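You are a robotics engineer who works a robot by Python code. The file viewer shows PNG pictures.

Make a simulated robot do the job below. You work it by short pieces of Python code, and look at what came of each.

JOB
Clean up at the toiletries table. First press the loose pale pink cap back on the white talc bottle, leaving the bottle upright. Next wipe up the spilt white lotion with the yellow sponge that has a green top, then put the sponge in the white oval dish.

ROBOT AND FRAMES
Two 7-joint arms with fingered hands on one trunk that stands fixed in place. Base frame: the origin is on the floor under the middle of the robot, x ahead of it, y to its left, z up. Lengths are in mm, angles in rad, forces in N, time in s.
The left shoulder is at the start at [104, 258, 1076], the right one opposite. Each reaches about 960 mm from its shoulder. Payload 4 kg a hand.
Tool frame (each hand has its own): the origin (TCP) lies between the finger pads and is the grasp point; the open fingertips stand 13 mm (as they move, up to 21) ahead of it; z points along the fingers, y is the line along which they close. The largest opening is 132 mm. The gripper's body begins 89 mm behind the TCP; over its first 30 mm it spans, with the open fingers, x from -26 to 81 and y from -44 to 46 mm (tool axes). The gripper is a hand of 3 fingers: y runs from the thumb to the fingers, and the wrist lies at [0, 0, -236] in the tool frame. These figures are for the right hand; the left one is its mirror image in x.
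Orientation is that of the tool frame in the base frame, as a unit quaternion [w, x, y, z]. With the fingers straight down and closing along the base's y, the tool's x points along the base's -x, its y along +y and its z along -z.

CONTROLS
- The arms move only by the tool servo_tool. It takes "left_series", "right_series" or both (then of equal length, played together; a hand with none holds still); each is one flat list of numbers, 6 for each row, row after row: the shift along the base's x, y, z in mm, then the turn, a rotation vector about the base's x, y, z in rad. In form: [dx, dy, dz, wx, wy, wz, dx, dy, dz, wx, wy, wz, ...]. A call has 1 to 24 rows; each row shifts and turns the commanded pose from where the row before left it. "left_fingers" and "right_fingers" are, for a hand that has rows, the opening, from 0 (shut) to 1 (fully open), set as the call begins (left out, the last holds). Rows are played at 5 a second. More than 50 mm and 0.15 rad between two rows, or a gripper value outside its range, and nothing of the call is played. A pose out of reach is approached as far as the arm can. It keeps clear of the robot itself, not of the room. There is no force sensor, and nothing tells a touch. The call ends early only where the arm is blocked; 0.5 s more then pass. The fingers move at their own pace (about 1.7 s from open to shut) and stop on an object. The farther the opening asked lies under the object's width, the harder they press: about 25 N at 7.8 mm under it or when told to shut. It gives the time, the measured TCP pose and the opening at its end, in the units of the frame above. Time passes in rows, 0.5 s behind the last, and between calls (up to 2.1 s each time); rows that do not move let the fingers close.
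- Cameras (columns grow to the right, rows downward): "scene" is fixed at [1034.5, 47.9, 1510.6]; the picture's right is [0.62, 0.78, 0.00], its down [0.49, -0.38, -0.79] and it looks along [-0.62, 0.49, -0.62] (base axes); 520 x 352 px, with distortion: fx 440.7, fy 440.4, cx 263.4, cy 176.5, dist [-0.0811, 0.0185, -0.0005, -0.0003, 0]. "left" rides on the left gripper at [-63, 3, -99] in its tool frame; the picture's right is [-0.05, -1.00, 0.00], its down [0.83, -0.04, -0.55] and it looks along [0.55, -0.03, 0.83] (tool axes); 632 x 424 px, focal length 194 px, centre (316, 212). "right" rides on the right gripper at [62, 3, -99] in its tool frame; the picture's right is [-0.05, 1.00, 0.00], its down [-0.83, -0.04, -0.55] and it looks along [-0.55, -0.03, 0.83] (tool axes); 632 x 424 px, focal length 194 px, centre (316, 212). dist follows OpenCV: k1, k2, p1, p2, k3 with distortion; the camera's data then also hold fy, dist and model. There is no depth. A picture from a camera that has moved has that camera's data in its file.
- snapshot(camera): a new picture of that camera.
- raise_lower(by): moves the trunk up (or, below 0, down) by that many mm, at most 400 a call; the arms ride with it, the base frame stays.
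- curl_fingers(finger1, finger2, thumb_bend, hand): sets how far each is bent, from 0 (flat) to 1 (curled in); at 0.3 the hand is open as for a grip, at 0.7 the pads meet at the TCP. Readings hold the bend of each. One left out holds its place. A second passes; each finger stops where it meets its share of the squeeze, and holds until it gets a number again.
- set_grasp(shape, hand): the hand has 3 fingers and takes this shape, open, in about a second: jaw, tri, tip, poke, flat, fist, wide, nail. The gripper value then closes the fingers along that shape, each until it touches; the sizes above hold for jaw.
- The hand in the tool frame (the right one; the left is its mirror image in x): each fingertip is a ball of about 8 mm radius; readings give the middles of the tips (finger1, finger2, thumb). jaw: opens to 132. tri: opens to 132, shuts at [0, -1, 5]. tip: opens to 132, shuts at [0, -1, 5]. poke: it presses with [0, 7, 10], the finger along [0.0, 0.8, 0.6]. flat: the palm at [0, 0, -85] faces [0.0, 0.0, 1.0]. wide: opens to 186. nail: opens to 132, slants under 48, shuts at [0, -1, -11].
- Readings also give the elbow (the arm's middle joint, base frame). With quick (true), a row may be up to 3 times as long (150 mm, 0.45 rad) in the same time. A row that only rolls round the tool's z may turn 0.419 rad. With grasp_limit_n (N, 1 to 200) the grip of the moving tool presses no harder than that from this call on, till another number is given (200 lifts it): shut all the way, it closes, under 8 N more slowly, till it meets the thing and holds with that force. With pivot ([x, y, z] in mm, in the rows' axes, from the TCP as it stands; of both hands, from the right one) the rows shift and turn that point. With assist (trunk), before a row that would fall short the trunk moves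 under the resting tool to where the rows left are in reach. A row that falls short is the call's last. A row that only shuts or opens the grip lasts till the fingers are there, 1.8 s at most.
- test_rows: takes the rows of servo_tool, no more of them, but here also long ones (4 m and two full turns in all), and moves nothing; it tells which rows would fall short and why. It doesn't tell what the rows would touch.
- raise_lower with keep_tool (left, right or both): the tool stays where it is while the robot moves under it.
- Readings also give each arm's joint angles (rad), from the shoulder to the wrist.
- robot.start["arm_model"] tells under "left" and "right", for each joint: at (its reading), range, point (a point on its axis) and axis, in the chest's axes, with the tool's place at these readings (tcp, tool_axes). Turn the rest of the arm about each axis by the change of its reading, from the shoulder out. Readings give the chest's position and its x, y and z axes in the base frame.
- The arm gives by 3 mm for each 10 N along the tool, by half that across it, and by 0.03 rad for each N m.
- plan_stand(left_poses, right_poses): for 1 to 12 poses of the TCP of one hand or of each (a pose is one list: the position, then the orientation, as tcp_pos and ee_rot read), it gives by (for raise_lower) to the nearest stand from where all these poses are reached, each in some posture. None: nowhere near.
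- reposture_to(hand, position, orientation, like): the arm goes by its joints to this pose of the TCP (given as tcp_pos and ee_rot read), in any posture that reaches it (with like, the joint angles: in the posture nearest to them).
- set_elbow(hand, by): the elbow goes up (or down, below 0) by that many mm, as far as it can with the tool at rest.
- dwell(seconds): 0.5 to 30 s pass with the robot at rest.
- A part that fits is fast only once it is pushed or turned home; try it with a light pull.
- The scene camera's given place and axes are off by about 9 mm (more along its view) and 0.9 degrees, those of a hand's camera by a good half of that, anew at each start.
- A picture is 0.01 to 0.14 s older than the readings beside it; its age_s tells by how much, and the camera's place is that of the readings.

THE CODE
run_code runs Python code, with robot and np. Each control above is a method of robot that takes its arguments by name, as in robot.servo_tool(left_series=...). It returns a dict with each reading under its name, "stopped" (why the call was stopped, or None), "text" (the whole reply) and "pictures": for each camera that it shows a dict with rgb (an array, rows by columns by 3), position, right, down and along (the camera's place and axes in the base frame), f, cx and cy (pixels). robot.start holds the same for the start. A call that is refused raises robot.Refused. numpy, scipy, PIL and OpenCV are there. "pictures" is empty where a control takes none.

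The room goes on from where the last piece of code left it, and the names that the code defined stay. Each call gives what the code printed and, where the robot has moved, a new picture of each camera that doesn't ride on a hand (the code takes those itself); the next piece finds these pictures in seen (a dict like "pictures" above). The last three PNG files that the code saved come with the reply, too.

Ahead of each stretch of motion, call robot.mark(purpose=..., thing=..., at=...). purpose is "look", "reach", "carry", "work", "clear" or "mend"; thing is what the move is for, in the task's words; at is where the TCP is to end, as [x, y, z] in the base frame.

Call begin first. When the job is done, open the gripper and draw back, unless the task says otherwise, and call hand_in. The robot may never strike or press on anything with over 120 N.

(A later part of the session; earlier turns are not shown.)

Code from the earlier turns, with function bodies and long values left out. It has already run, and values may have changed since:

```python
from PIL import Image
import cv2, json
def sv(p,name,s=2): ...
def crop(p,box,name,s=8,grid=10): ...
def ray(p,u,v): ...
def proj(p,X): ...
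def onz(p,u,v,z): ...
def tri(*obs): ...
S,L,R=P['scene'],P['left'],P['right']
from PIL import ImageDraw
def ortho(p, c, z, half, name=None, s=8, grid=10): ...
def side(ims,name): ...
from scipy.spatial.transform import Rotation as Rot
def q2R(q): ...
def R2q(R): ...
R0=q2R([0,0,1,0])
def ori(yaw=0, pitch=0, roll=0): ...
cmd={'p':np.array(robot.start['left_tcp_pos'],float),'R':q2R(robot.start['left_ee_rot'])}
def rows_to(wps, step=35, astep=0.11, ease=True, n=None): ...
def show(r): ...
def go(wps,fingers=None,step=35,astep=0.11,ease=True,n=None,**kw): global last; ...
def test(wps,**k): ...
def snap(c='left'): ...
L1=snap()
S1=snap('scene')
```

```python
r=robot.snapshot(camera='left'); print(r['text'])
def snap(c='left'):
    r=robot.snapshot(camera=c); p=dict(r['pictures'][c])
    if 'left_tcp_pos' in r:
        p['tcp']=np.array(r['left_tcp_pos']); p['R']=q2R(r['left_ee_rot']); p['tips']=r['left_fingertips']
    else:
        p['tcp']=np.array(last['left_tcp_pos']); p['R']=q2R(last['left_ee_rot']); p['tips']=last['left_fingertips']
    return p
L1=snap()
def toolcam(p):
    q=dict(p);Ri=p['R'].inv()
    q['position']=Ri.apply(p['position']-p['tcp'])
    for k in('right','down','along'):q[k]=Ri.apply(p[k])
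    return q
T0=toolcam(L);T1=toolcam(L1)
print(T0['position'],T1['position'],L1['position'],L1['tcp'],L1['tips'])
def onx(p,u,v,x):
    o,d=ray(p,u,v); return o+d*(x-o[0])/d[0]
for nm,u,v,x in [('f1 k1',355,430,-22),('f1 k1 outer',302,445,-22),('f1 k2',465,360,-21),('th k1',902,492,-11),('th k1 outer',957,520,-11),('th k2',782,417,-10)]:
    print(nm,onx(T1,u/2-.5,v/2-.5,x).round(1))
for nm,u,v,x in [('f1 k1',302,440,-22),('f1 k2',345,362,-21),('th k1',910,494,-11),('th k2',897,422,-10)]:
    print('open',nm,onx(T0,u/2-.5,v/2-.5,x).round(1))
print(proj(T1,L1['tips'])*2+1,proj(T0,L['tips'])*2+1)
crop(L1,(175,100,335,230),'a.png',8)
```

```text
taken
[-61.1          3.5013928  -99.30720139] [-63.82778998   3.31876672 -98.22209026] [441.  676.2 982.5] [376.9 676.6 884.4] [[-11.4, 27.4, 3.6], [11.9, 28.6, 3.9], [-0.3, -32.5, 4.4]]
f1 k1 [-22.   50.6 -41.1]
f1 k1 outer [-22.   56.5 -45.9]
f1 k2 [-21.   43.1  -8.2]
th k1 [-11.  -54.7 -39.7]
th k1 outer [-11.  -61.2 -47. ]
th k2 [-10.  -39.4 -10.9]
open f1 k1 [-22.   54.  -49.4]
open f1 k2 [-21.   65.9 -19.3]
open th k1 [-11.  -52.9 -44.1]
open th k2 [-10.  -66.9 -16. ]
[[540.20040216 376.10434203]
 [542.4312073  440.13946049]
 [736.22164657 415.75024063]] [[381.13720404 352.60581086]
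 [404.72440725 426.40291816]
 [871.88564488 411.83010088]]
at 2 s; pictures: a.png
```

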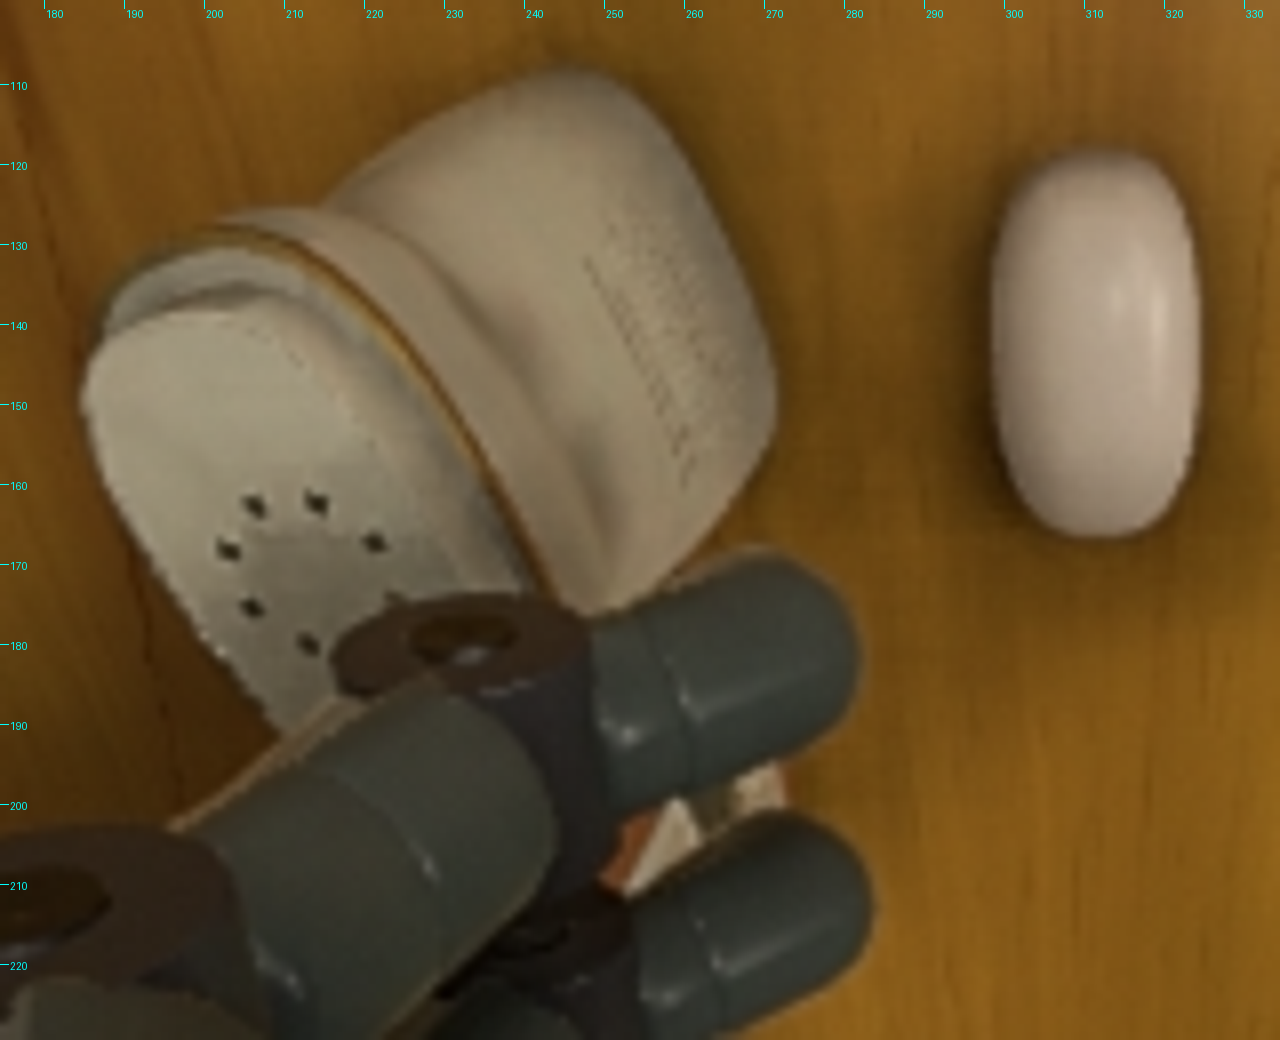

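```python
hL=[(175.8,134.2),(179.5,134.2),(183.4,136.9),(179.5,143.3),(175.7,140.9),(174.2,136.9)]
h1=[(206.4,162.75),(214.1,162.4),(221.4,167.25),(213.1,179.9),(206,175.5),(203.1,168.25)]
for a,b in zip(hL,h1): print(tri((L,*a),(L1,*b)))
# table features
g0=cv2.cvtColor(L['rgb'],cv2.COLOR_RGB2GRAY);g1=cv2.cvtColor(L1['rgb'],cv2.COLOR_RGB2GRAY)
print('knot',tri((L,708/2-.5,117/2-.5),(L1,1069/2-.5,3/2-.5)))
print('corner',tri((L,775/2-.5,482/2-.5),(L1,972/2-.5,570/2-.5)))
def arr(p,c,z,half,s=1):
    n=int(2*half*s)
    xs=c[0]+half-(np.arange(n)+.5)/s; ys=c[1]+half-(np.arange(n)+.5)/s
    X,Y=np.meshgrid(xs,ys,indexing='ij')
    uv=proj(p,np.stack([X.ravel(),Y.ravel(),np.full(X.size,z)],1)).reshape(n,n,2).astype(np.float32)
    return cv2.remap(p['rgb'],uv[...,0],uv[...,1],cv2.INTER_CUBIC)
side([ortho(L,(470,560),738,50,s=6),ortho(L1,(470,560),738,50,s=6)],'a.png')
side([ortho(L,(380,715),738,60,s=6),ortho(L1,(380,715),738,60,s=6)],'b.png')
side([ortho(L,(386,750),845,40,s=9),ortho(L1,(386,750),845,40,s=9)],'c.png')
```

```text
(array([394.6, 751.5, 854.1]), [0.4, 0.4])
(array([395.1, 745.7, 854.8]), [0.3, 0.3])
(array([391.2, 742.4, 853.2]), [0.3, 0.3])
(array([381.5, 751.3, 852.9]), [0.3, 0.3])
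(array([384.7, 755.7, 852.7]), [0.4, 0.4])
(array([390.6, 755.2, 853.8]), [0.4, 0.4])
knot (array([500.3, 493.2, 746.2]), [3.1, 3.1])
corner (array([101.6, 332.4, 735.8]), [2.6, 2.6])
at 2 s; pictures: a.png, b.png, c.png
```

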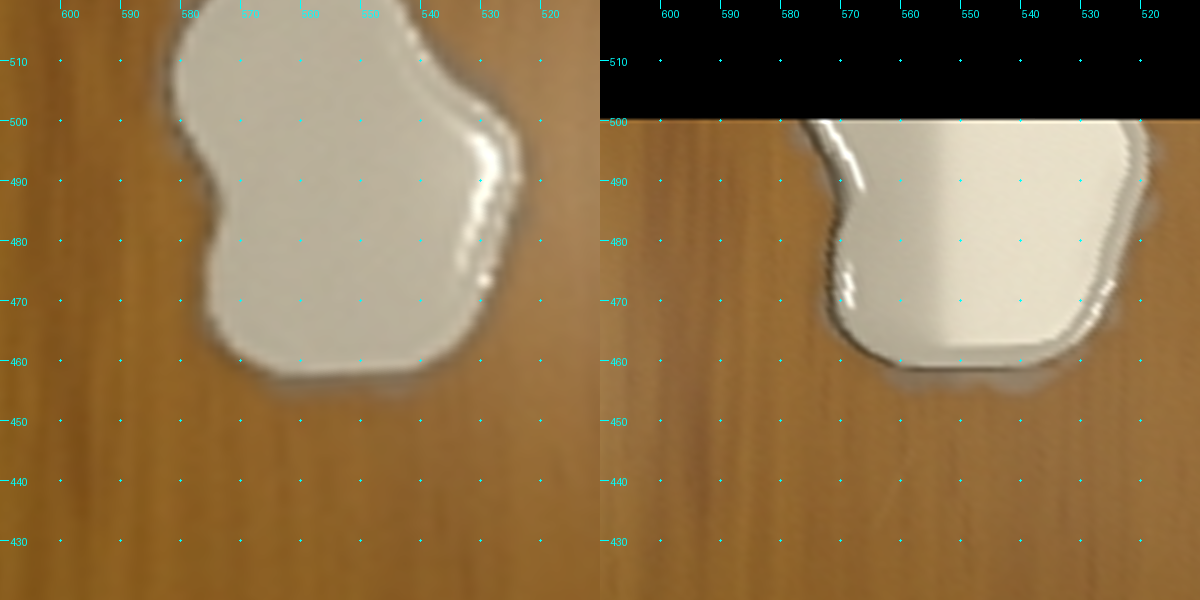

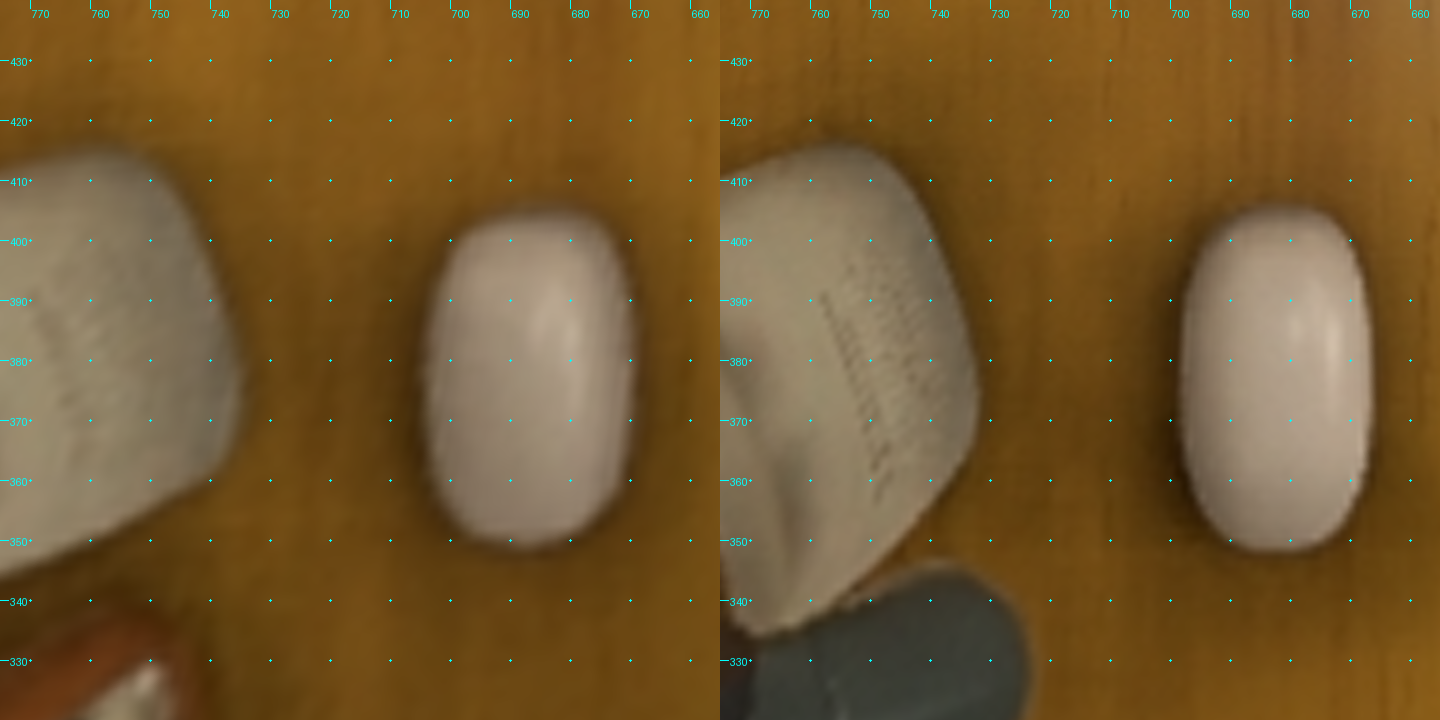

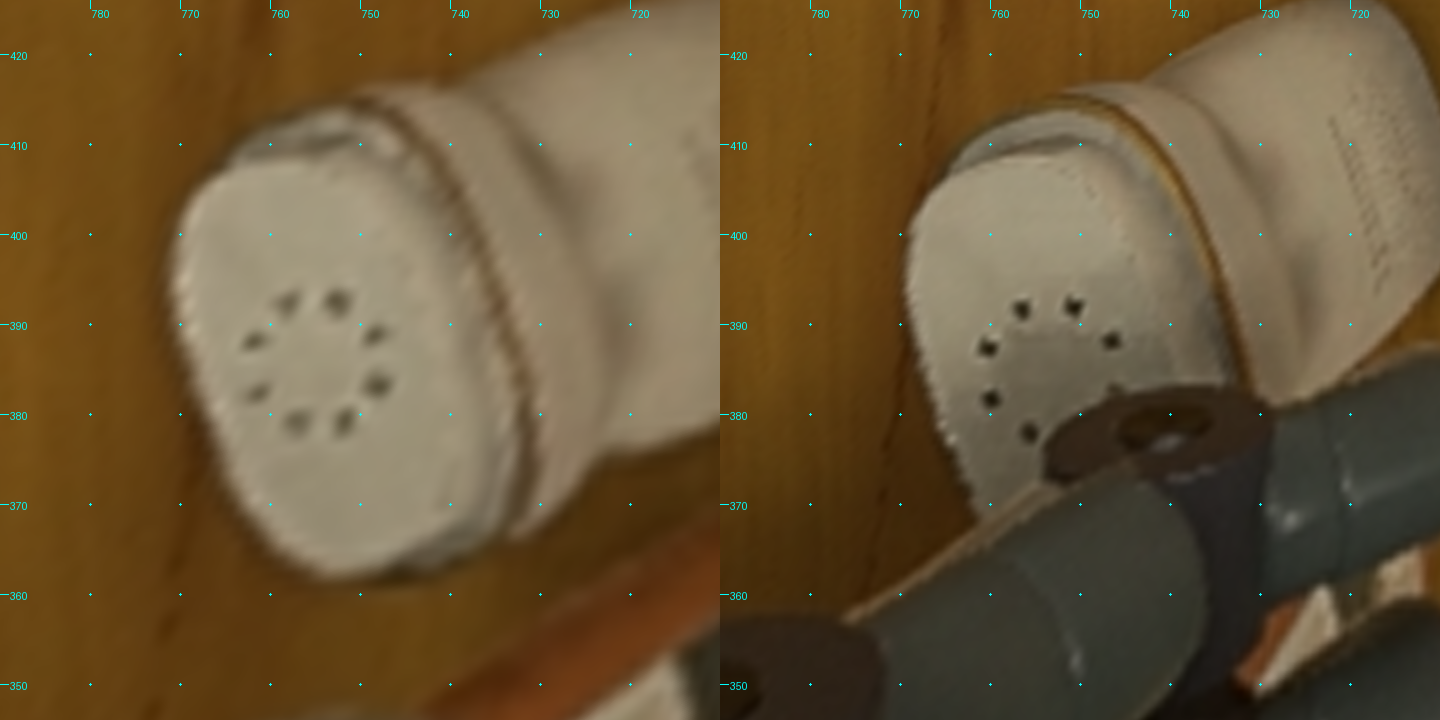

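```python
side([crop(L,(160,155,230,225),'t.png',8),crop(L,(400,180,470,250),'t.png',8)],'a.png')
side([crop(L1,(235,160,305,230),'t.png',8),crop(L1,(340,175,410,245),'t.png',8)],'b.png')
side([ortho(L,(330,620),742,330,s=1.2,grid=50),ortho(L1,(330,620),742,330,s=1.2,grid=50)],'c.png')
```

```text
at 2 s; pictures: t.png, b.png, c.png
```

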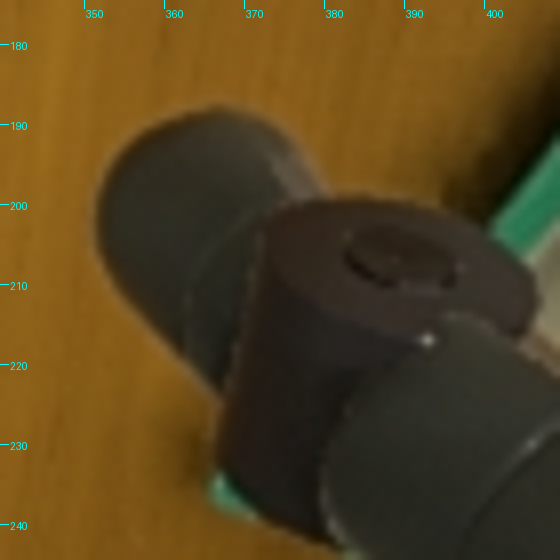

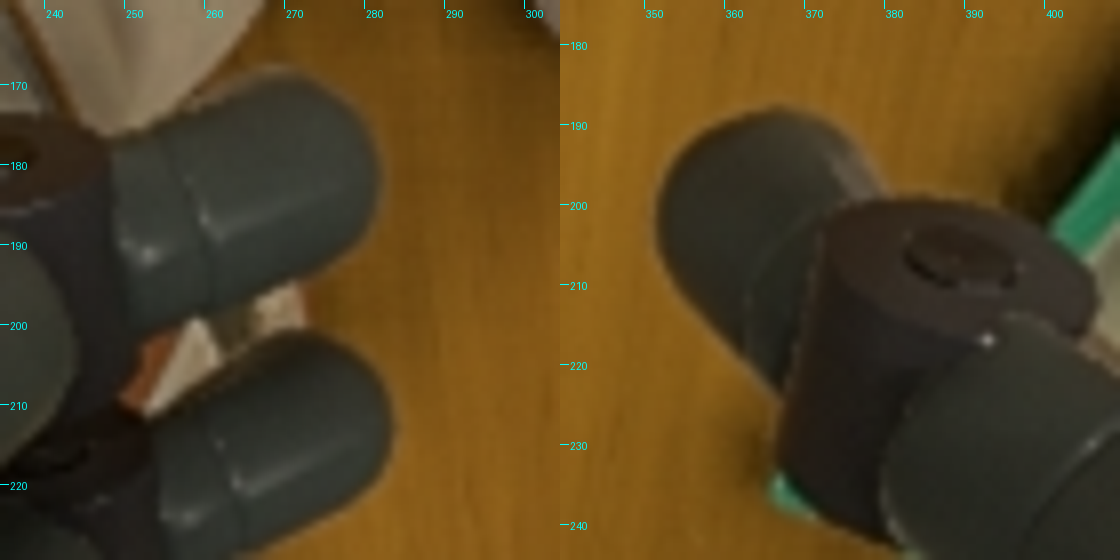

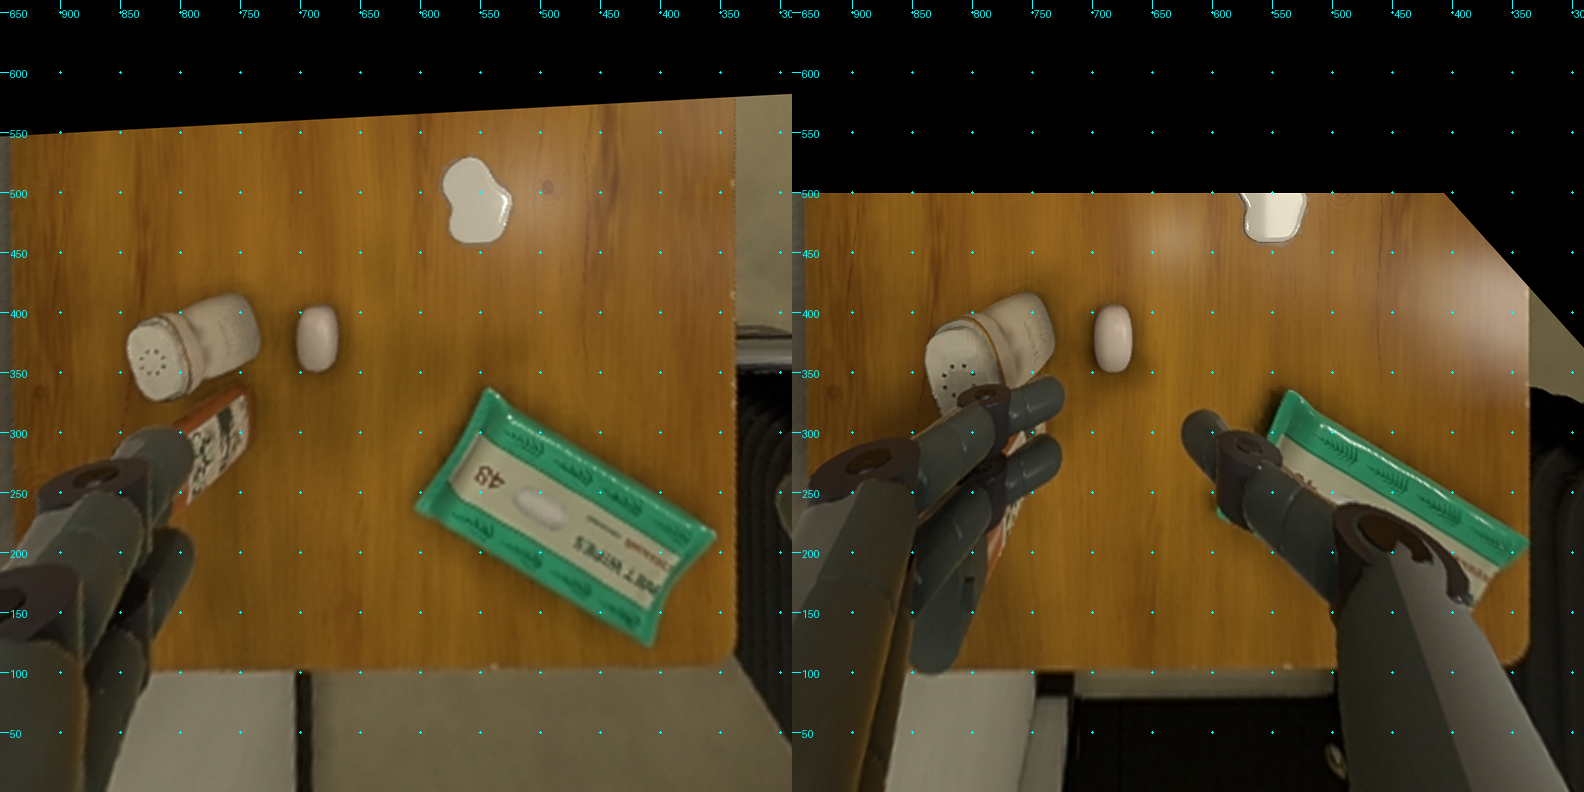

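```python
from scipy.optimize import least_squares
from scipy.ndimage import gaussian_filter, map_coordinates
CP=np.array([-63.,3,-99])
CA=np.stack([T0['right'],T0['down'],T0['along']]); print(CA, np.stack([T1['right'],T1['down'],T1['along']]))
def mk(p,pos,R,dp=(0,0,0),dr=(0,0,0)):
    q=dict(p);A=R.apply(Rot.from_rotvec(dr).apply(CA))
    q['position']=np.array(pos)+R.apply(CP+np.array(dp));q['right'],q['down'],q['along']=A
    return q
def patchmatch(pa,pb,c,z,half=20,s=1):
    # returns shift (dx,dy) of b relative to a, with the information matrix
    def g(p):
        a=arr(p,c,z,half+16,s).astype(float)[...,:2].sum(2); a=np.log(a+20)
        return gaussian_filter(a,1.6*s)-gaussian_filter(a,6*s)
    A,B=g(pa),g(pb);m=int(16*s);T=A[m:-m,m:-m].astype(np.float32)
    k=int(8*s)
    res=cv2.matchTemplate(B[m-k:-m+k,m-k:-m+k].astype(np.float32),T,cv2.TM_CCOEFF_NORMED)
    from scipy.ndimage import zoom
    rz=cv2.resize(res,None,fx=10,fy=10,interpolation=cv2.INTER_CUBIC)
    i,j=np.unravel_index(rz.argmax(),rz.shape)
    sh=-(np.array([(i+.5)/10-.5,(j+.5)/10-.5])-k)/s
    gx,gy=np.gradient(T);J=np.array([[(gx*gx).sum(),(gx*gy).sum()],[(gx*gy).sum(),(gy*gy).sum()]])
    return sh,rz.max(),J/np.trace(J)
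M=[]
for c in [(460,900),(400,895),(335,915),(460,840),(460,790),(460,740),(460,680),(460,610),(475,550),(400,610),(400,540),(460,450),(400,450),(370,400),(340,345),(110,540),(110,620),(110,700),(200,680),(260,670),(150,620),(115,345)]:
    sh,sc,J=patchmatch(L,L1,c,742)
    print(c,sh.round(1),round(float(sc),2),np.diag(J).round(2)); M.append((c,sh,sc,J))
```

```text
[[-5.37000000e-02 -9.98500203e-01  8.97000203e-04]
 [ 8.29600000e-01 -4.49131113e-02 -5.56511287e-01]
 [ 5.55700000e-01 -2.91383401e-02  8.30859938e-01]] [[-0.05226526 -0.9986348  -0.00164983]
 [ 0.82966787 -0.04251391 -0.55662886]
 [ 0.55579894 -0.03038489  0.83075703]]
(460, 900) [ 0.5 -1.2] 0.98 [0.05 0.95]
(400, 895) [ 0.5 -1.3] 0.97 [0.1 0.9]
(335, 915) [-0.2 -1.3] 0.97 [0.16 0.84]
(460, 840) [ 0.4 -1.3] 1.0 [0.07 0.93]
(460, 790) [ 0.5 -1.3] 0.97 [0.1 0.9]
(460, 740) [ 0.5 -1.4] 0.94 [0.18 0.82]
(460, 680) [-0.3 -1.4] 0.97 [0.07 0.93]
(460, 610) [ 0.4 -1.6] 0.92 [0.05 0.95]
(475, 550) [-0.7 -1.2] 0.21 [0.64 0.36]
(400, 610) [ 0.5 -1.4] 0.89 [0.09 0.91]
(400, 540) [-0.4 -1.6] 0.96 [0.08 0.92]
(460, 450) [ 1.2 -1.8] 0.99 [0.06 0.94]
(400, 450) [ 1.5 -1.7] 0.95 [0.08 0.92]
(370, 400) [ 0.3 -1.8] 0.72 [0.12 0.88]
(340, 345) [-8.4 -0.6] 0.75 [0.13 0.87]
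(110, 540) [ 2.4 -1.1] 0.53 [0.55 0.45]
(110, 620) [ 2.4 -1.4] 0.52 [0.6 0.4]
(110, 700) [8.4 3.2] 0.17 [0.3 0.7]
(200, 680) [ 0.2 -1.6] 0.93 [0.13 0.87]
(260, 670) [ 0.2 -1.4] 0.84 [0.2 0.8]
(150, 620) [ 1.3 -1.3] 0.9 [0.08 0.92]
(115, 345) [ 8.4 -1.2] 0.54 [0.17 0.83]
at 2 s; pictures: none, as the robot has not moved
```

```python
def edgepts(p,c,r0,a0,a1,n=12,w=4):
    im=p['rgb'].astype(float); f=im[...,0]-im[...,2]*0.9+0.3*im[...,1]
    out=[]
    for a in np.radians(np.linspace(a0,a1,n)):
        rr=np.arange(r0-w,r0+w,0.1);u=c[0]+rr*np.cos(a);v=c[1]+rr*np.sin(a)
        val=map_coordinates(f,[v,u],order=3);g=np.gradient(val);k=g.argmax()
        out.append((u[k],v[k]))
    return np.array(out)
tipobs=[(L1,0,edgepts(L1,(268.6,181.3),13.6,-85,50)),(L1,1,edgepts(L1,(271,213.3),12.8,-70,55)),(L1,2,edgepts(L1,(365,201.5),13.5,150,300)),
        (L,0,edgepts(L,(190,179),15,-80,10,w=5)),(L,2,edgepts(L,(429,205),15,160,290,w=5))]
I=Rot.identity()
def tipres(x):
    q=mk(L,[0,0,0],I,x[:3],x[3:6]);out=[]
    for p,i,pts in tipobs:
        C=np.array(p['tips'][i])
        for u,v in pts:
            o,d=ray(q,u,v);out.append(np.linalg.norm(np.cross(C-o,d))-x[6])
    return np.array(out)
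f=lambda x:np.r_[tipres(x)/0.8,x[:3]/3,x[3:6]/0.005,(x[6]-8)/0.5]
s=least_squares(f,np.r_[np.zeros(6),8]);print(s.x.round(4));print(tipres(s.x).reshape(5,-1).round(1))
print(np.sqrt(np.diag(np.linalg.inv(s.jac.T@s.jac))).round(4))
DP,DR=s.x[:3],s.x[3:6]
def overlay(p,box,name,pts,s=8,col=(255,0,0)):
    im=crop(p,box,name,s);d=ImageDraw.Draw(im)
    for u,v in pts:
        x,y=(u-box[0]+.5)*s,(v-box[1]+.5)*s;d.ellipse([x-1.5,y-1.5,x+1.5,y+1.5],fill=col)
    im.save(name);return im
overlay(L,(160,150,470,240),'a.png',np.vstack([t[2] for t in tipobs[3:]]),5)
overlay(L1,(160,150,470,240),'b.png',np.vstack([t[2] for t in tipobs[:3]]),5)
```

```text
[-3.4030e-01 -1.1959e+00 -4.0593e+00  1.9000e-03  3.0000e-03  5.7000e-03
  8.0877e+00]
[[ 0.1  0.3  0.  -0.  -0.  -0.  -0.2 -0.2 -0.6 -0.7 -0.8 -1. ]
 [ 0.8  0.9  1.   1.1  1.   0.9  0.8  0.6  0.3  0.1 -0.3 -0.5]
 [ 0.3  0.3  0.1  0.1  0.1  0.1  0.1  0.2  0.4  0.6  0.9  1.1]
 [-1.4 -1.2 -1.1 -0.9 -0.8 -0.5  0.5 -0.3 -0.   0.   0.1  0.2]
 [ 0.4  0.3  0.2  0.4  0.1 -0.1 -0.3 -0.3 -0.9 -1.7 -0.3  0.1]]
[0.6006 0.6374 0.6822 0.004  0.0048 0.0031 0.1895]
at 2 s; pictures: a.png, b.png
```

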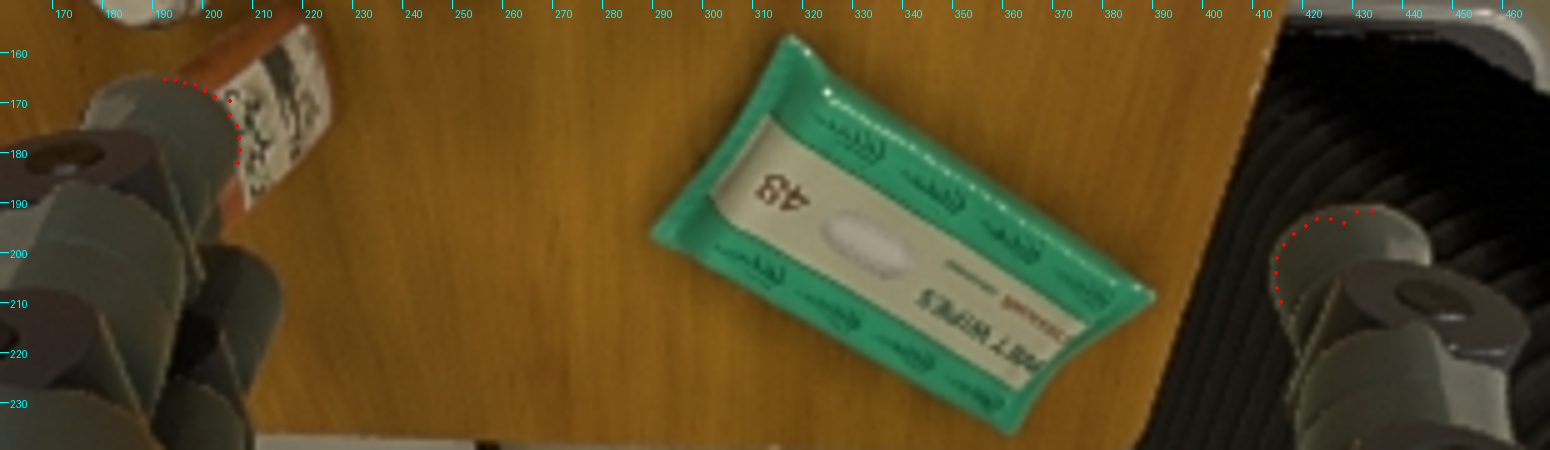

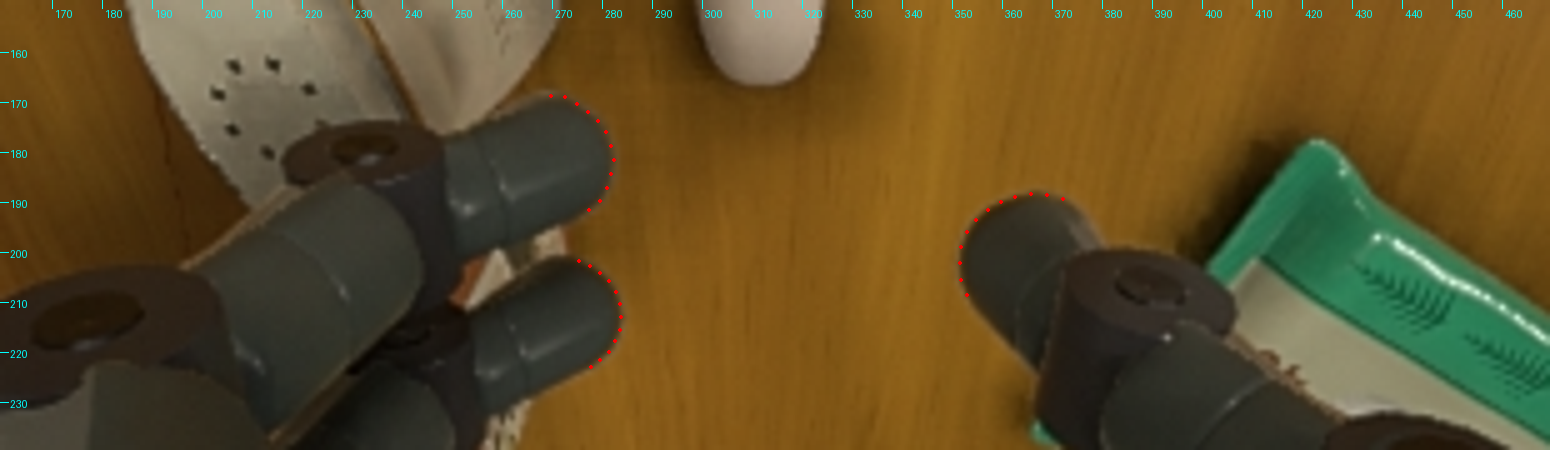

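```python
r=robot.dwell(seconds=0.5);show(r);last=r
L1b=snap()
print(np.abs(L1b['rgb'].astype(int)-L1['rgb']).mean(),L1b['position'])
L1['tips']=r['left_fingertips']
s=least_squares(f,np.r_[np.zeros(6),8]);print(s.x.round(4));print(tipres(s.x).reshape(5,-1).round(1))
print(edgepts(L1b,(268.6,181.3),13.6,-85,50).round(1)-tipobs[0][2].round(1))
```

```text
stopped None t 2.4 tcp [377.0, 676.3, 884.2] cmd [380. 676. 885.] rot err deg [-0.11  0.35  0.02] w 50.0
 tips [[-12.5, 32.9, 4.4], [12.2, 32.8, 4.9], [-0.9, -33.5, 3.1]] bend [0.55, 0.55, 0.55] q [1.026, 2.079, -1.012, 1.621, -1.204, 1.358, -2.007] elbow [18.6, 570.6, 1191.1] chest [70.3, 2.4, 1085.5]
2.8880998228644215 [442.  676.3 982.1]
[-5.75600e-01  1.34380e+00  4.33900e-01  1.25000e-02  5.60000e-03
  6.30000e-03  1.07708e+01]
[[-0.8  0.1  0.4  0.9  1.3  1.6  1.6  1.7  1.3  0.9  0.5 -0.3]
 [ 1.4  1.7  2.   2.2  2.1  1.9  1.6  1.1  0.4 -0.2 -1.2 -2. ]
 [-0.1  0.6  0.9  1.3  1.4  1.3  1.2  0.9  0.6  0.3 -0.2 -0.8]
 [-2.  -1.7 -1.6 -1.4 -1.3 -1.2 -0.3 -1.3 -1.2 -1.5 -1.8 -2.1]
 [-0.3  0.   0.3  0.7  0.6  0.5  0.1 -0.1 -0.9 -2.  -1.1 -1.3]]
[[-0.2  1.9]
 [-0.9  3.1]
 [-1.5  2.6]
 [-2.1  2.3]
 [-2.7  2. ]
 [ 2.7 -1.2]
 [ 4.3 -0.9]
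 [-0.8  0. ]
 [-0.2 -0.1]
 [ 0.9  0.5]
 [ 0.   0. ]
 [-2.4 -2.9]]
at 2 s; pictures: scene
```

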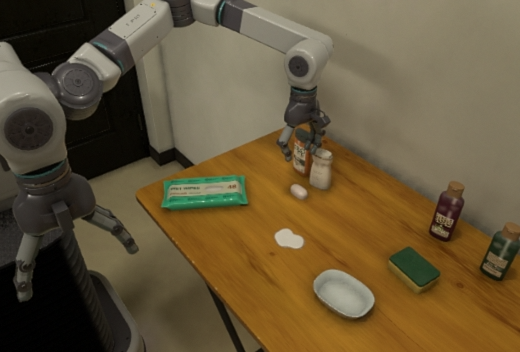

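```python
qq=mk(L,[0,0,0],I);print(proj(qq,L1b['tips']))
tipobs[:3]=[(L1b,0,edgepts(L1b,(260,181),13.6,-85,50,w=5)),(L1b,1,edgepts(L1b,(263,213.3),12.8,-70,55,w=5)),(L1b,2,edgepts(L1b,(366,202),13.5,150,300,w=5))]
overlay(L1b,(160,150,470,240),'b.png',np.vstack([t[2] for t in tipobs[:3]]),5)
s=least_squares(f,np.r_[np.zeros(6),8],loss='soft_l1');print(s.x.round(4));print(tipres(s.x).reshape(5,-1).round(1))
DP,DR=s.x[:3],s.x[3:6]
sv(L1b,'a.png')
for c in [(460,900),(400,895),(335,915),(460,840),(460,680),(400,540),(460,450),(400,450),(110,540),(110,620),(200,680)]:
    sh,sc,J=patchmatch(L,L1b,c,742)
    print(c,sh.round(1),round(float(sc),2),np.diag(J).round(2))
```

```text
[[260.15471723 182.78030658]
 [264.48809884 216.93100852]
 [369.6347576  206.08388369]]
[-5.9100e-01 -9.8390e-01 -4.3649e+00  3.0000e-03  2.8000e-03  5.3000e-03
  8.1054e+00]
[[-0.6 -0.7 -0.3 -0.1  0.2  0.3  0.5  0.4  0.5  0.5  0.3  0.2]
 [ 1.   1.   0.9  0.8  0.7  0.5  0.3 -0.2 -0.4 -0.9 -1.  -1.1]
 [ 0.1  0.1  0.   0.1  0.2  0.3  0.3  0.4  0.4  0.7  1.3  1.3]
 [-1.3 -1.1 -1.1 -0.9 -0.8 -0.6  0.4 -0.4 -0.2 -0.2 -0.1 -0. ]
 [ 0.2  0.1 -0.   0.2 -0.  -0.2 -0.4 -0.3 -0.9 -1.7 -0.2  0.2]]
(460, 900) [ 2.2 -2.2] 0.98 [0.05 0.95]
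(400, 895) [ 2.3 -2.2] 0.97 [0.1 0.9]
(335, 915) [ 2.2 -1.8] 0.97 [0.16 0.84]
(460, 840) [ 1.7 -1.9] 0.99 [0.07 0.93]
(460, 680) [ 0.8 -1.8] 0.97 [0.07 0.93]
(400, 540) [ 1.5 -1.6] 0.95 [0.08 0.92]
(460, 450) [ 1.5 -1.7] 1.0 [0.06 0.94]
(400, 450) [ 1.3 -1.4] 0.96 [0.08 0.92]
(110, 540) [ 4.2 -0.2] 0.51 [0.55 0.45]
(110, 620) [ 4.4 -0.7] 0.59 [0.6 0.4]
(200, 680) [ 2.3 -1.4] 0.93 [0.13 0.87]
at 2 s; pictures: b.png, a.png
```

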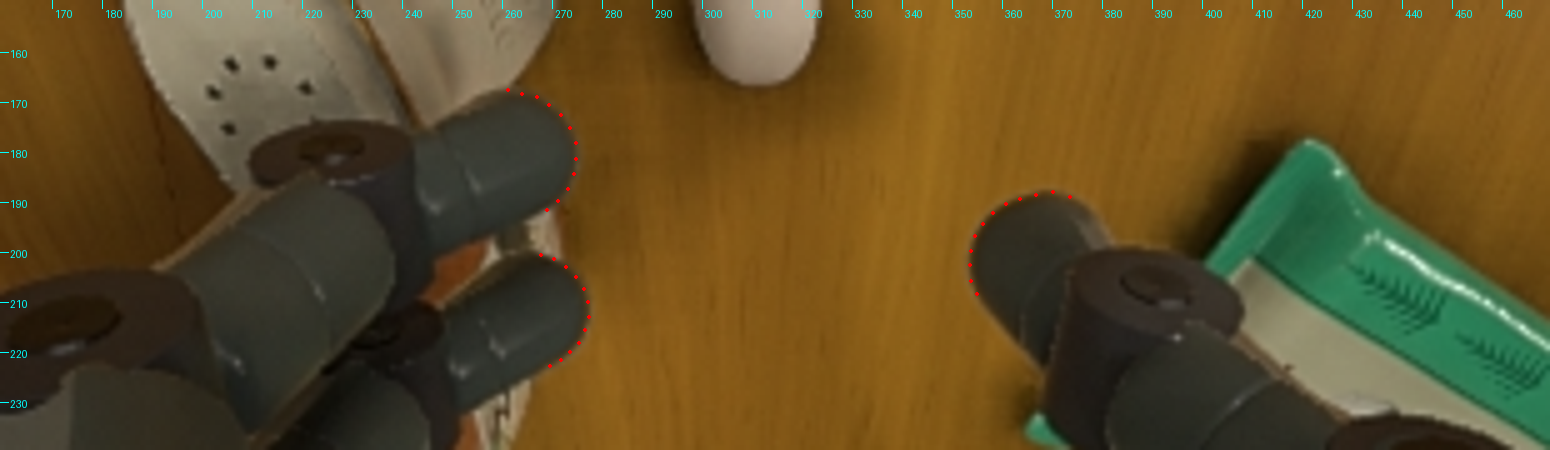

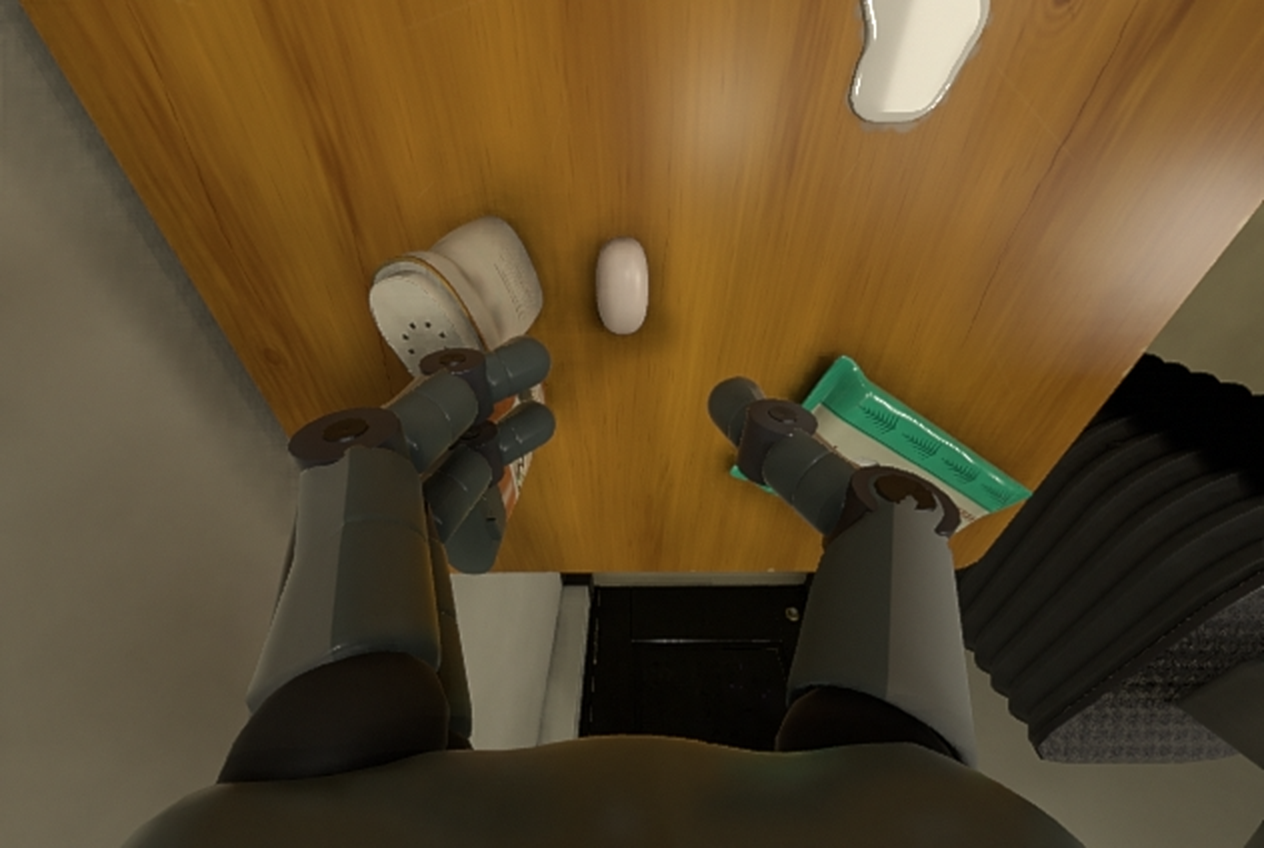

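```python
S1b=snap('scene')
side([crop(S,(5,225,150,310),'t.png',6),crop(S1b,(265,125,335,175),'t.png',10)],'a.png')
Lc=mk(L,L['tcp'],L['R'],DP,DR);L1c=mk(L1b,[378.5,676.2,884.2],ori(-3),DP,DR)
for z in (744,748):
  print(z)
  for c in [(460,900),(335,915),(460,680),(460,450),(110,540),(200,680)]:
    sh,sc,J=patchmatch(Lc,L1c,c,z)
    print(c,sh.round(1),round(float(sc),2),end=' | ')
  print()
side([ortho(Lc,(330,620),747,330,s=1.2,grid=50),ortho(S,(330,620),747,330,s=1.2,grid=50)],'c.png')
```

```text
744
(460, 900) [0.3 1.7] 0.97 | (335, 915) [-1.2  1.8] 0.97 | (460, 680) [-1.3 -1.2] 0.97 | (460, 450) [-0.6 -2.9] 0.99 | (110, 540) [-0.6 -0.7] 0.53 | (200, 680) [-2.2 -0.6] 0.93 | 
748
(460, 900) [0.3 1.5] 0.96 | (335, 915) [-0.6  1.5] 0.96 | (460, 680) [-1.6  0.2] 0.97 | (460, 450) [-0.7 -0.3] 0.99 | (110, 540) [1.5 1.5] 0.51 | (200, 680) [-0.8  0.5] 0.93 |
at 2 s; pictures: t.png, a.png, c.png
```

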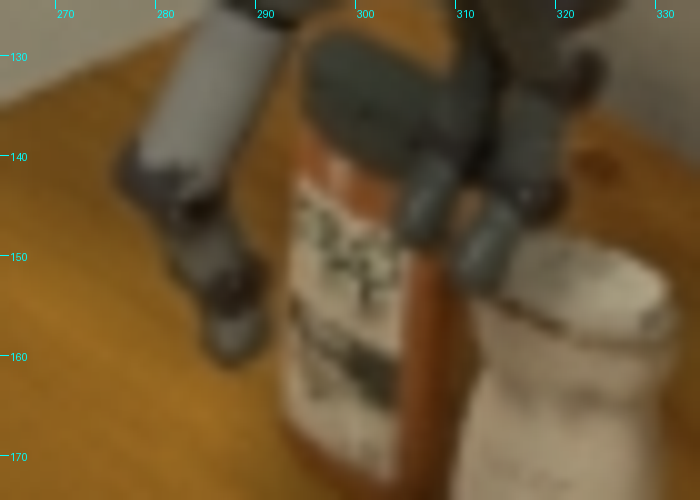

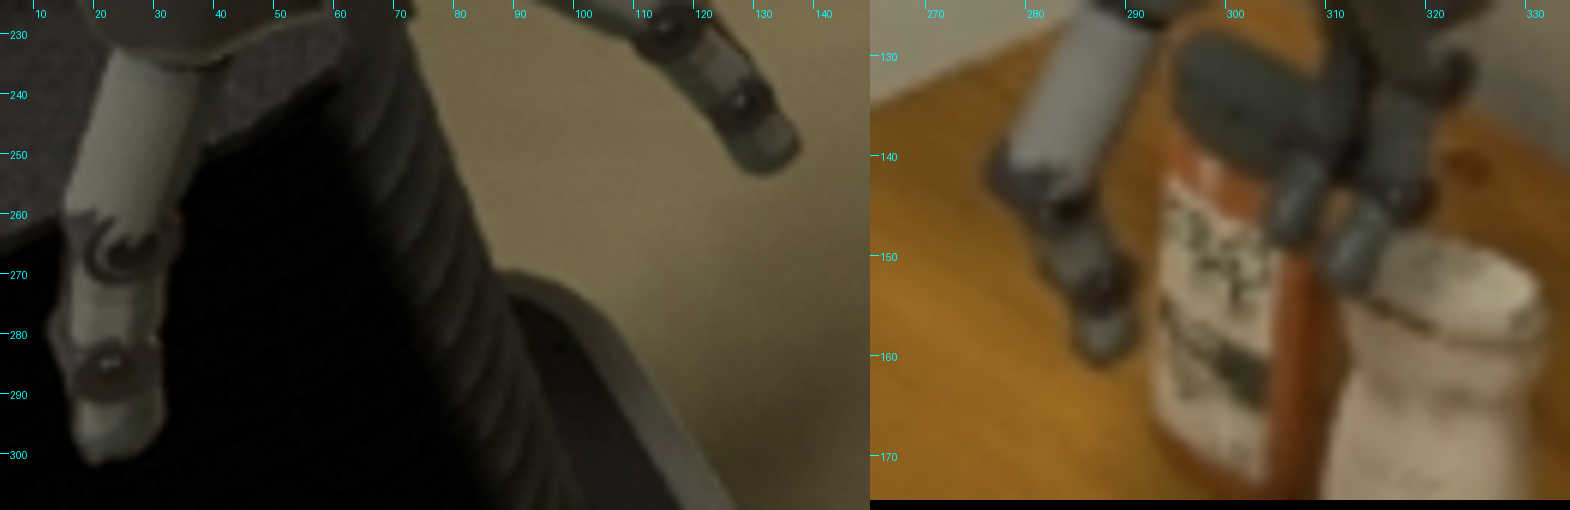

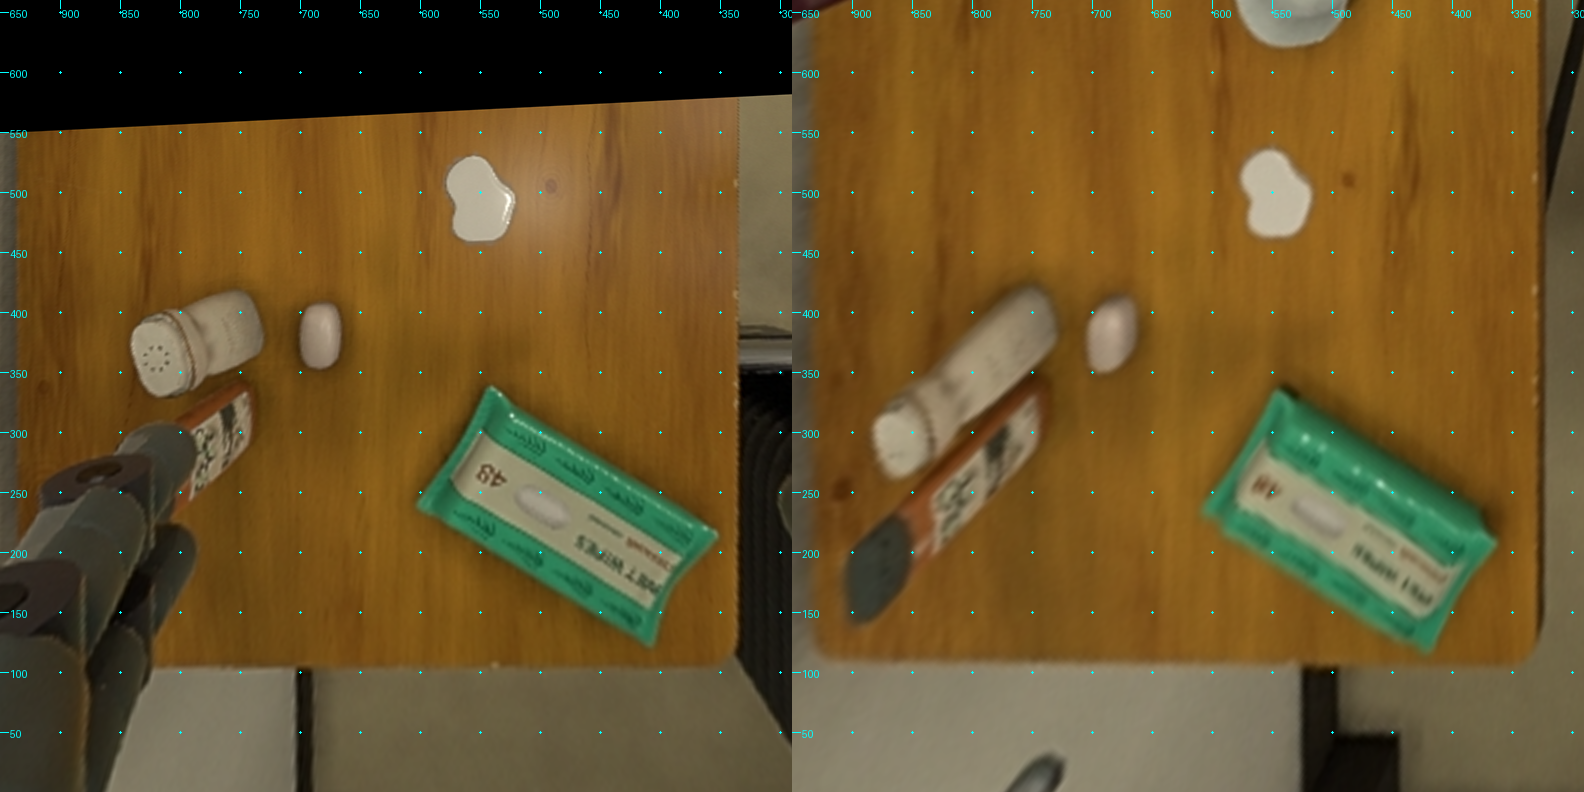

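```python
def mkS(x):
    q=dict(S);Rr=Rot.from_rotvec(x[3:6]);q['position']=S['position']+x[:3]
    for k in('right','down','along'):q[k]=Rr.apply(S[k])
    return q
tl=lambda pos,R,t:np.array(pos)+R.apply(t)
tipsS=[(tl(L['tcp'],L['R'],[0,-75,4]),(236.2,125.5)),(tl(L['tcp'],L['R'],[-12,74,5]),(297.4,105.5)),(tl(L['tcp'],L['R'],[12,74,5]),(289.6,101.6)),
 (tl([556.5,100,1037.7],R0,[0,-75,4]),(24,294.3)),(tl([556.5,100,1037.7],R0,[-12,74,5]),(132,247.8)),
 (tl([378.5,676.2,884.2],ori(-3),[0,-33.5,4]),(287.7,157.8)),(tl([378.5,676.2,884.2],ori(-3),[-12,33,4.5]),(312.3,150.9))]
PM=[]
for c in [(460,900),(335,915),(460,840),(460,680),(495,553),(505,490),(460,450),(400,450),(520,610),(200,680),(260,670)]:
    sh,sc,J=patchmatch(Lc,S,c,745,half=40 if c==(495,553) else 20)
    print(c,sh.round(1),round(float(sc),2),np.diag(J).round(2))
    if sc>.7 and np.abs(sh).max()<7.9: PM.append((proj(Lc,[*c,745])[0],proj(S,[c[0]+sh[0],c[1]+sh[1],745])[0],J))
def fS(x):
    q=mkS(x);out=[]
    for X,uv in tipsS: out+=list((proj(q,X)[0]-uv)/0.7)
    for a,b,J in PM:
        d=(onz(Lc,*a,x[6])-onz(q,*b,x[6]))[:2]
        w,V=np.linalg.eigh(J); out+=list(np.sqrt(w)*(V.T@d)/1.0)
    return np.r_[out,x[:3]/7,x[3:6]/0.01]
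sS=least_squares(fS,np.r_[np.zeros(6),747]);print(sS.x.round(3),np.sqrt(np.diag(np.linalg.inv(sS.jac.T@sS.jac))).round(3));print(fS(sS.x).round(1))
Sc=mkS(sS.x)
```

```text
(460, 900) [ 7.2 -1.4] 0.88 [0.06 0.94]
(335, 915) [ 6.4 -1.7] 0.88 [0.16 0.84]
(460, 840) [ 6.6 -1.6] 0.95 [0.06 0.94]
(460, 680) [ 3.  -1.7] 0.91 [0.09 0.91]
(495, 553) [ 3.  -2.2] 0.89 [0.39 0.61]
(505, 490) [ 3.6 -3.2] 0.98 [0.32 0.68]
(460, 450) [ 3.8 -3.4] 0.97 [0.05 0.95]
(400, 450) [ 3.6 -3.2] 0.94 [0.08 0.92]
(520, 610) [ 3.8 -2.4] 0.97 [0.05 0.95]
(200, 680) [ 2.6 -2.1] 0.85 [0.13 0.87]
(260, 670) [ 3.4 -1.9] 0.78 [0.19 0.81]
[-1.06690e+01  8.70600e+00 -7.92900e+00  2.00000e-03  1.00000e-03
  1.00000e-03  7.48989e+02] [2.300e+00 1.503e+00 2.057e+00 2.000e-03 2.000e-03 2.000e-03 9.380e-01]
[ 0.2  0.2 -0.6  0.3 -0.1 -0.2  0.4 -1.  -0.7  1.2  0.4 -1.5 -0.2 -0.9
  0.5 -0.3  0.7 -0.1  0.4 -0.3 -0.4 -0.5 -0.8 -0.4 -0.4  0.3 -0.   0.6
 -0.   0.4 -0.2  0.1 -0.4  0.1 -0.2 -0.  -1.5  1.2 -1.1  0.2  0.1  0.1]
at 2 s; pictures: none, as the robot has not moved
```

```python
ZT=749.3
def sil(p,c,n=48,rmax=40):
    im=p['rgb'].astype(float); f=im[...,2]
    out=[]
    for a in np.linspace(0,2*np.pi,n,endpoint=False):
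        rr=np.arange(2,rmax,0.1);u=c[0]+rr*np.cos(a);v=c[1]+rr*np.sin(a)
        val=map_coordinates(f,[v,u],order=3);k0=np.argmax(val<35);lo=max(0,k0-30);g=np.gradient(val);k=lo+g[lo:k0+20].argmin()
        out.append((u[k],v[k]))
    return np.array(out)
capobs=[(Lc,sil(L,(246.5,131.5),rmax=22)),(L1c,sil(L1b,(311,142),rmax=32)),(Sc,sil(S,(298.5,191),rmax=13))]
from scipy.spatial import ConvexHull
def se(a,b,n,N=64):
    t=np.linspace(0,2*np.pi,N,endpoint=False);c,s_=np.cos(t),np.sin(t)
    return np.stack([a*np.sign(c)*np.abs(c)**(2/n),b*np.sign(s_)*np.abs(s_)**(2/n)],1)
def capmesh(a,b,n,h,h1,m=2.5):
    pts=[np.c_[se(a,b,n),np.zeros(64)]]
    for t in np.linspace(0,np.pi/2*.97,10):
        k=np.cos(t)**(2/m);pts.append(np.c_[se(a*k,b*k,n),np.full(64,h1+(h-h1)*np.sin(t)**(2/m))])
    return np.vstack(pts)
def hulld(uv,pts):
    H=ConvexHull(uv);return (pts@H.equations[:,:2].T+H.equations[:,2]).max(1)
def fc(x):
    X=Rot.from_euler('z',x[2],degrees=True).apply(capmesh(*x[3:8]))+[x[0],x[1],ZT];out=[]
    for i,(p,pts) in enumerate(capobs):
        off=[x[8:10],np.zeros(2),x[10:12]][i]
        out+=list(hulld(proj(p,X)+off,pts))
    return np.r_[np.array(out)/0.4,x[8:12]/0.5]
sc_=least_squares(fc,[381,682,-2,26,15,3,18,9,0,0,0,0],loss='soft_l1');print(sc_.x.round(2),np.abs(fc(sc_.x)).mean())
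x=sc_.x;X=Rot.from_euler('z',x[2],degrees=True).apply(capmesh(*x[3:8]))+[x[0],x[1],ZT]
ims=[]
for (p,pts),box in zip(capobs,[(228,110,266,152),(292,112,332,172),(284,178,312,204)]):
    uv=proj(p,X);ims.append(overlay(p,box,'t.png',np.vstack([uv[ConvexHull(uv).vertices]]),12))
side(ims,'a.png')
L1cc=mk(L1,[378,676.2,884.2],q2R([0,0,1,0])*Rot.identity(),DP,DR)
hb=[(206.0,162.5),(213.5,162.1),(220.7,167.1),None,(205.5,175.3),(202.4,168)]
for a,b in zip(hL,hb):
    if b: print(tri((Lc,*a),(L1c,*b)))
print(tri((Lc,179.5,138.8),(Sc,322,152.6)))
```

```text
[ 3.8157e+02  6.8077e+02 -5.3000e-01  2.5460e+01  1.4780e+01  2.7100e+00
  1.6030e+01  1.0770e+01  3.5000e-01 -2.5000e-01 -1.7000e-01  1.0000e-02] 0.4533533658551096
(array([398.1, 746.9, 862.9]), [0.4, 0.4])
(array([397.9, 742.7, 861.4]), [0.5, 0.5])
(array([393.8, 739.7, 859.6]), [0.6, 0.6])
(array([388.7, 750.6, 862.3]), [0.3, 0.3])
(array([394.4, 750.3, 863.2]), [0.4, 0.4])
(array([389.8, 748.6, 854.2]), [0.5, 0.5])
at 2 s; pictures: t.png, a.png
```

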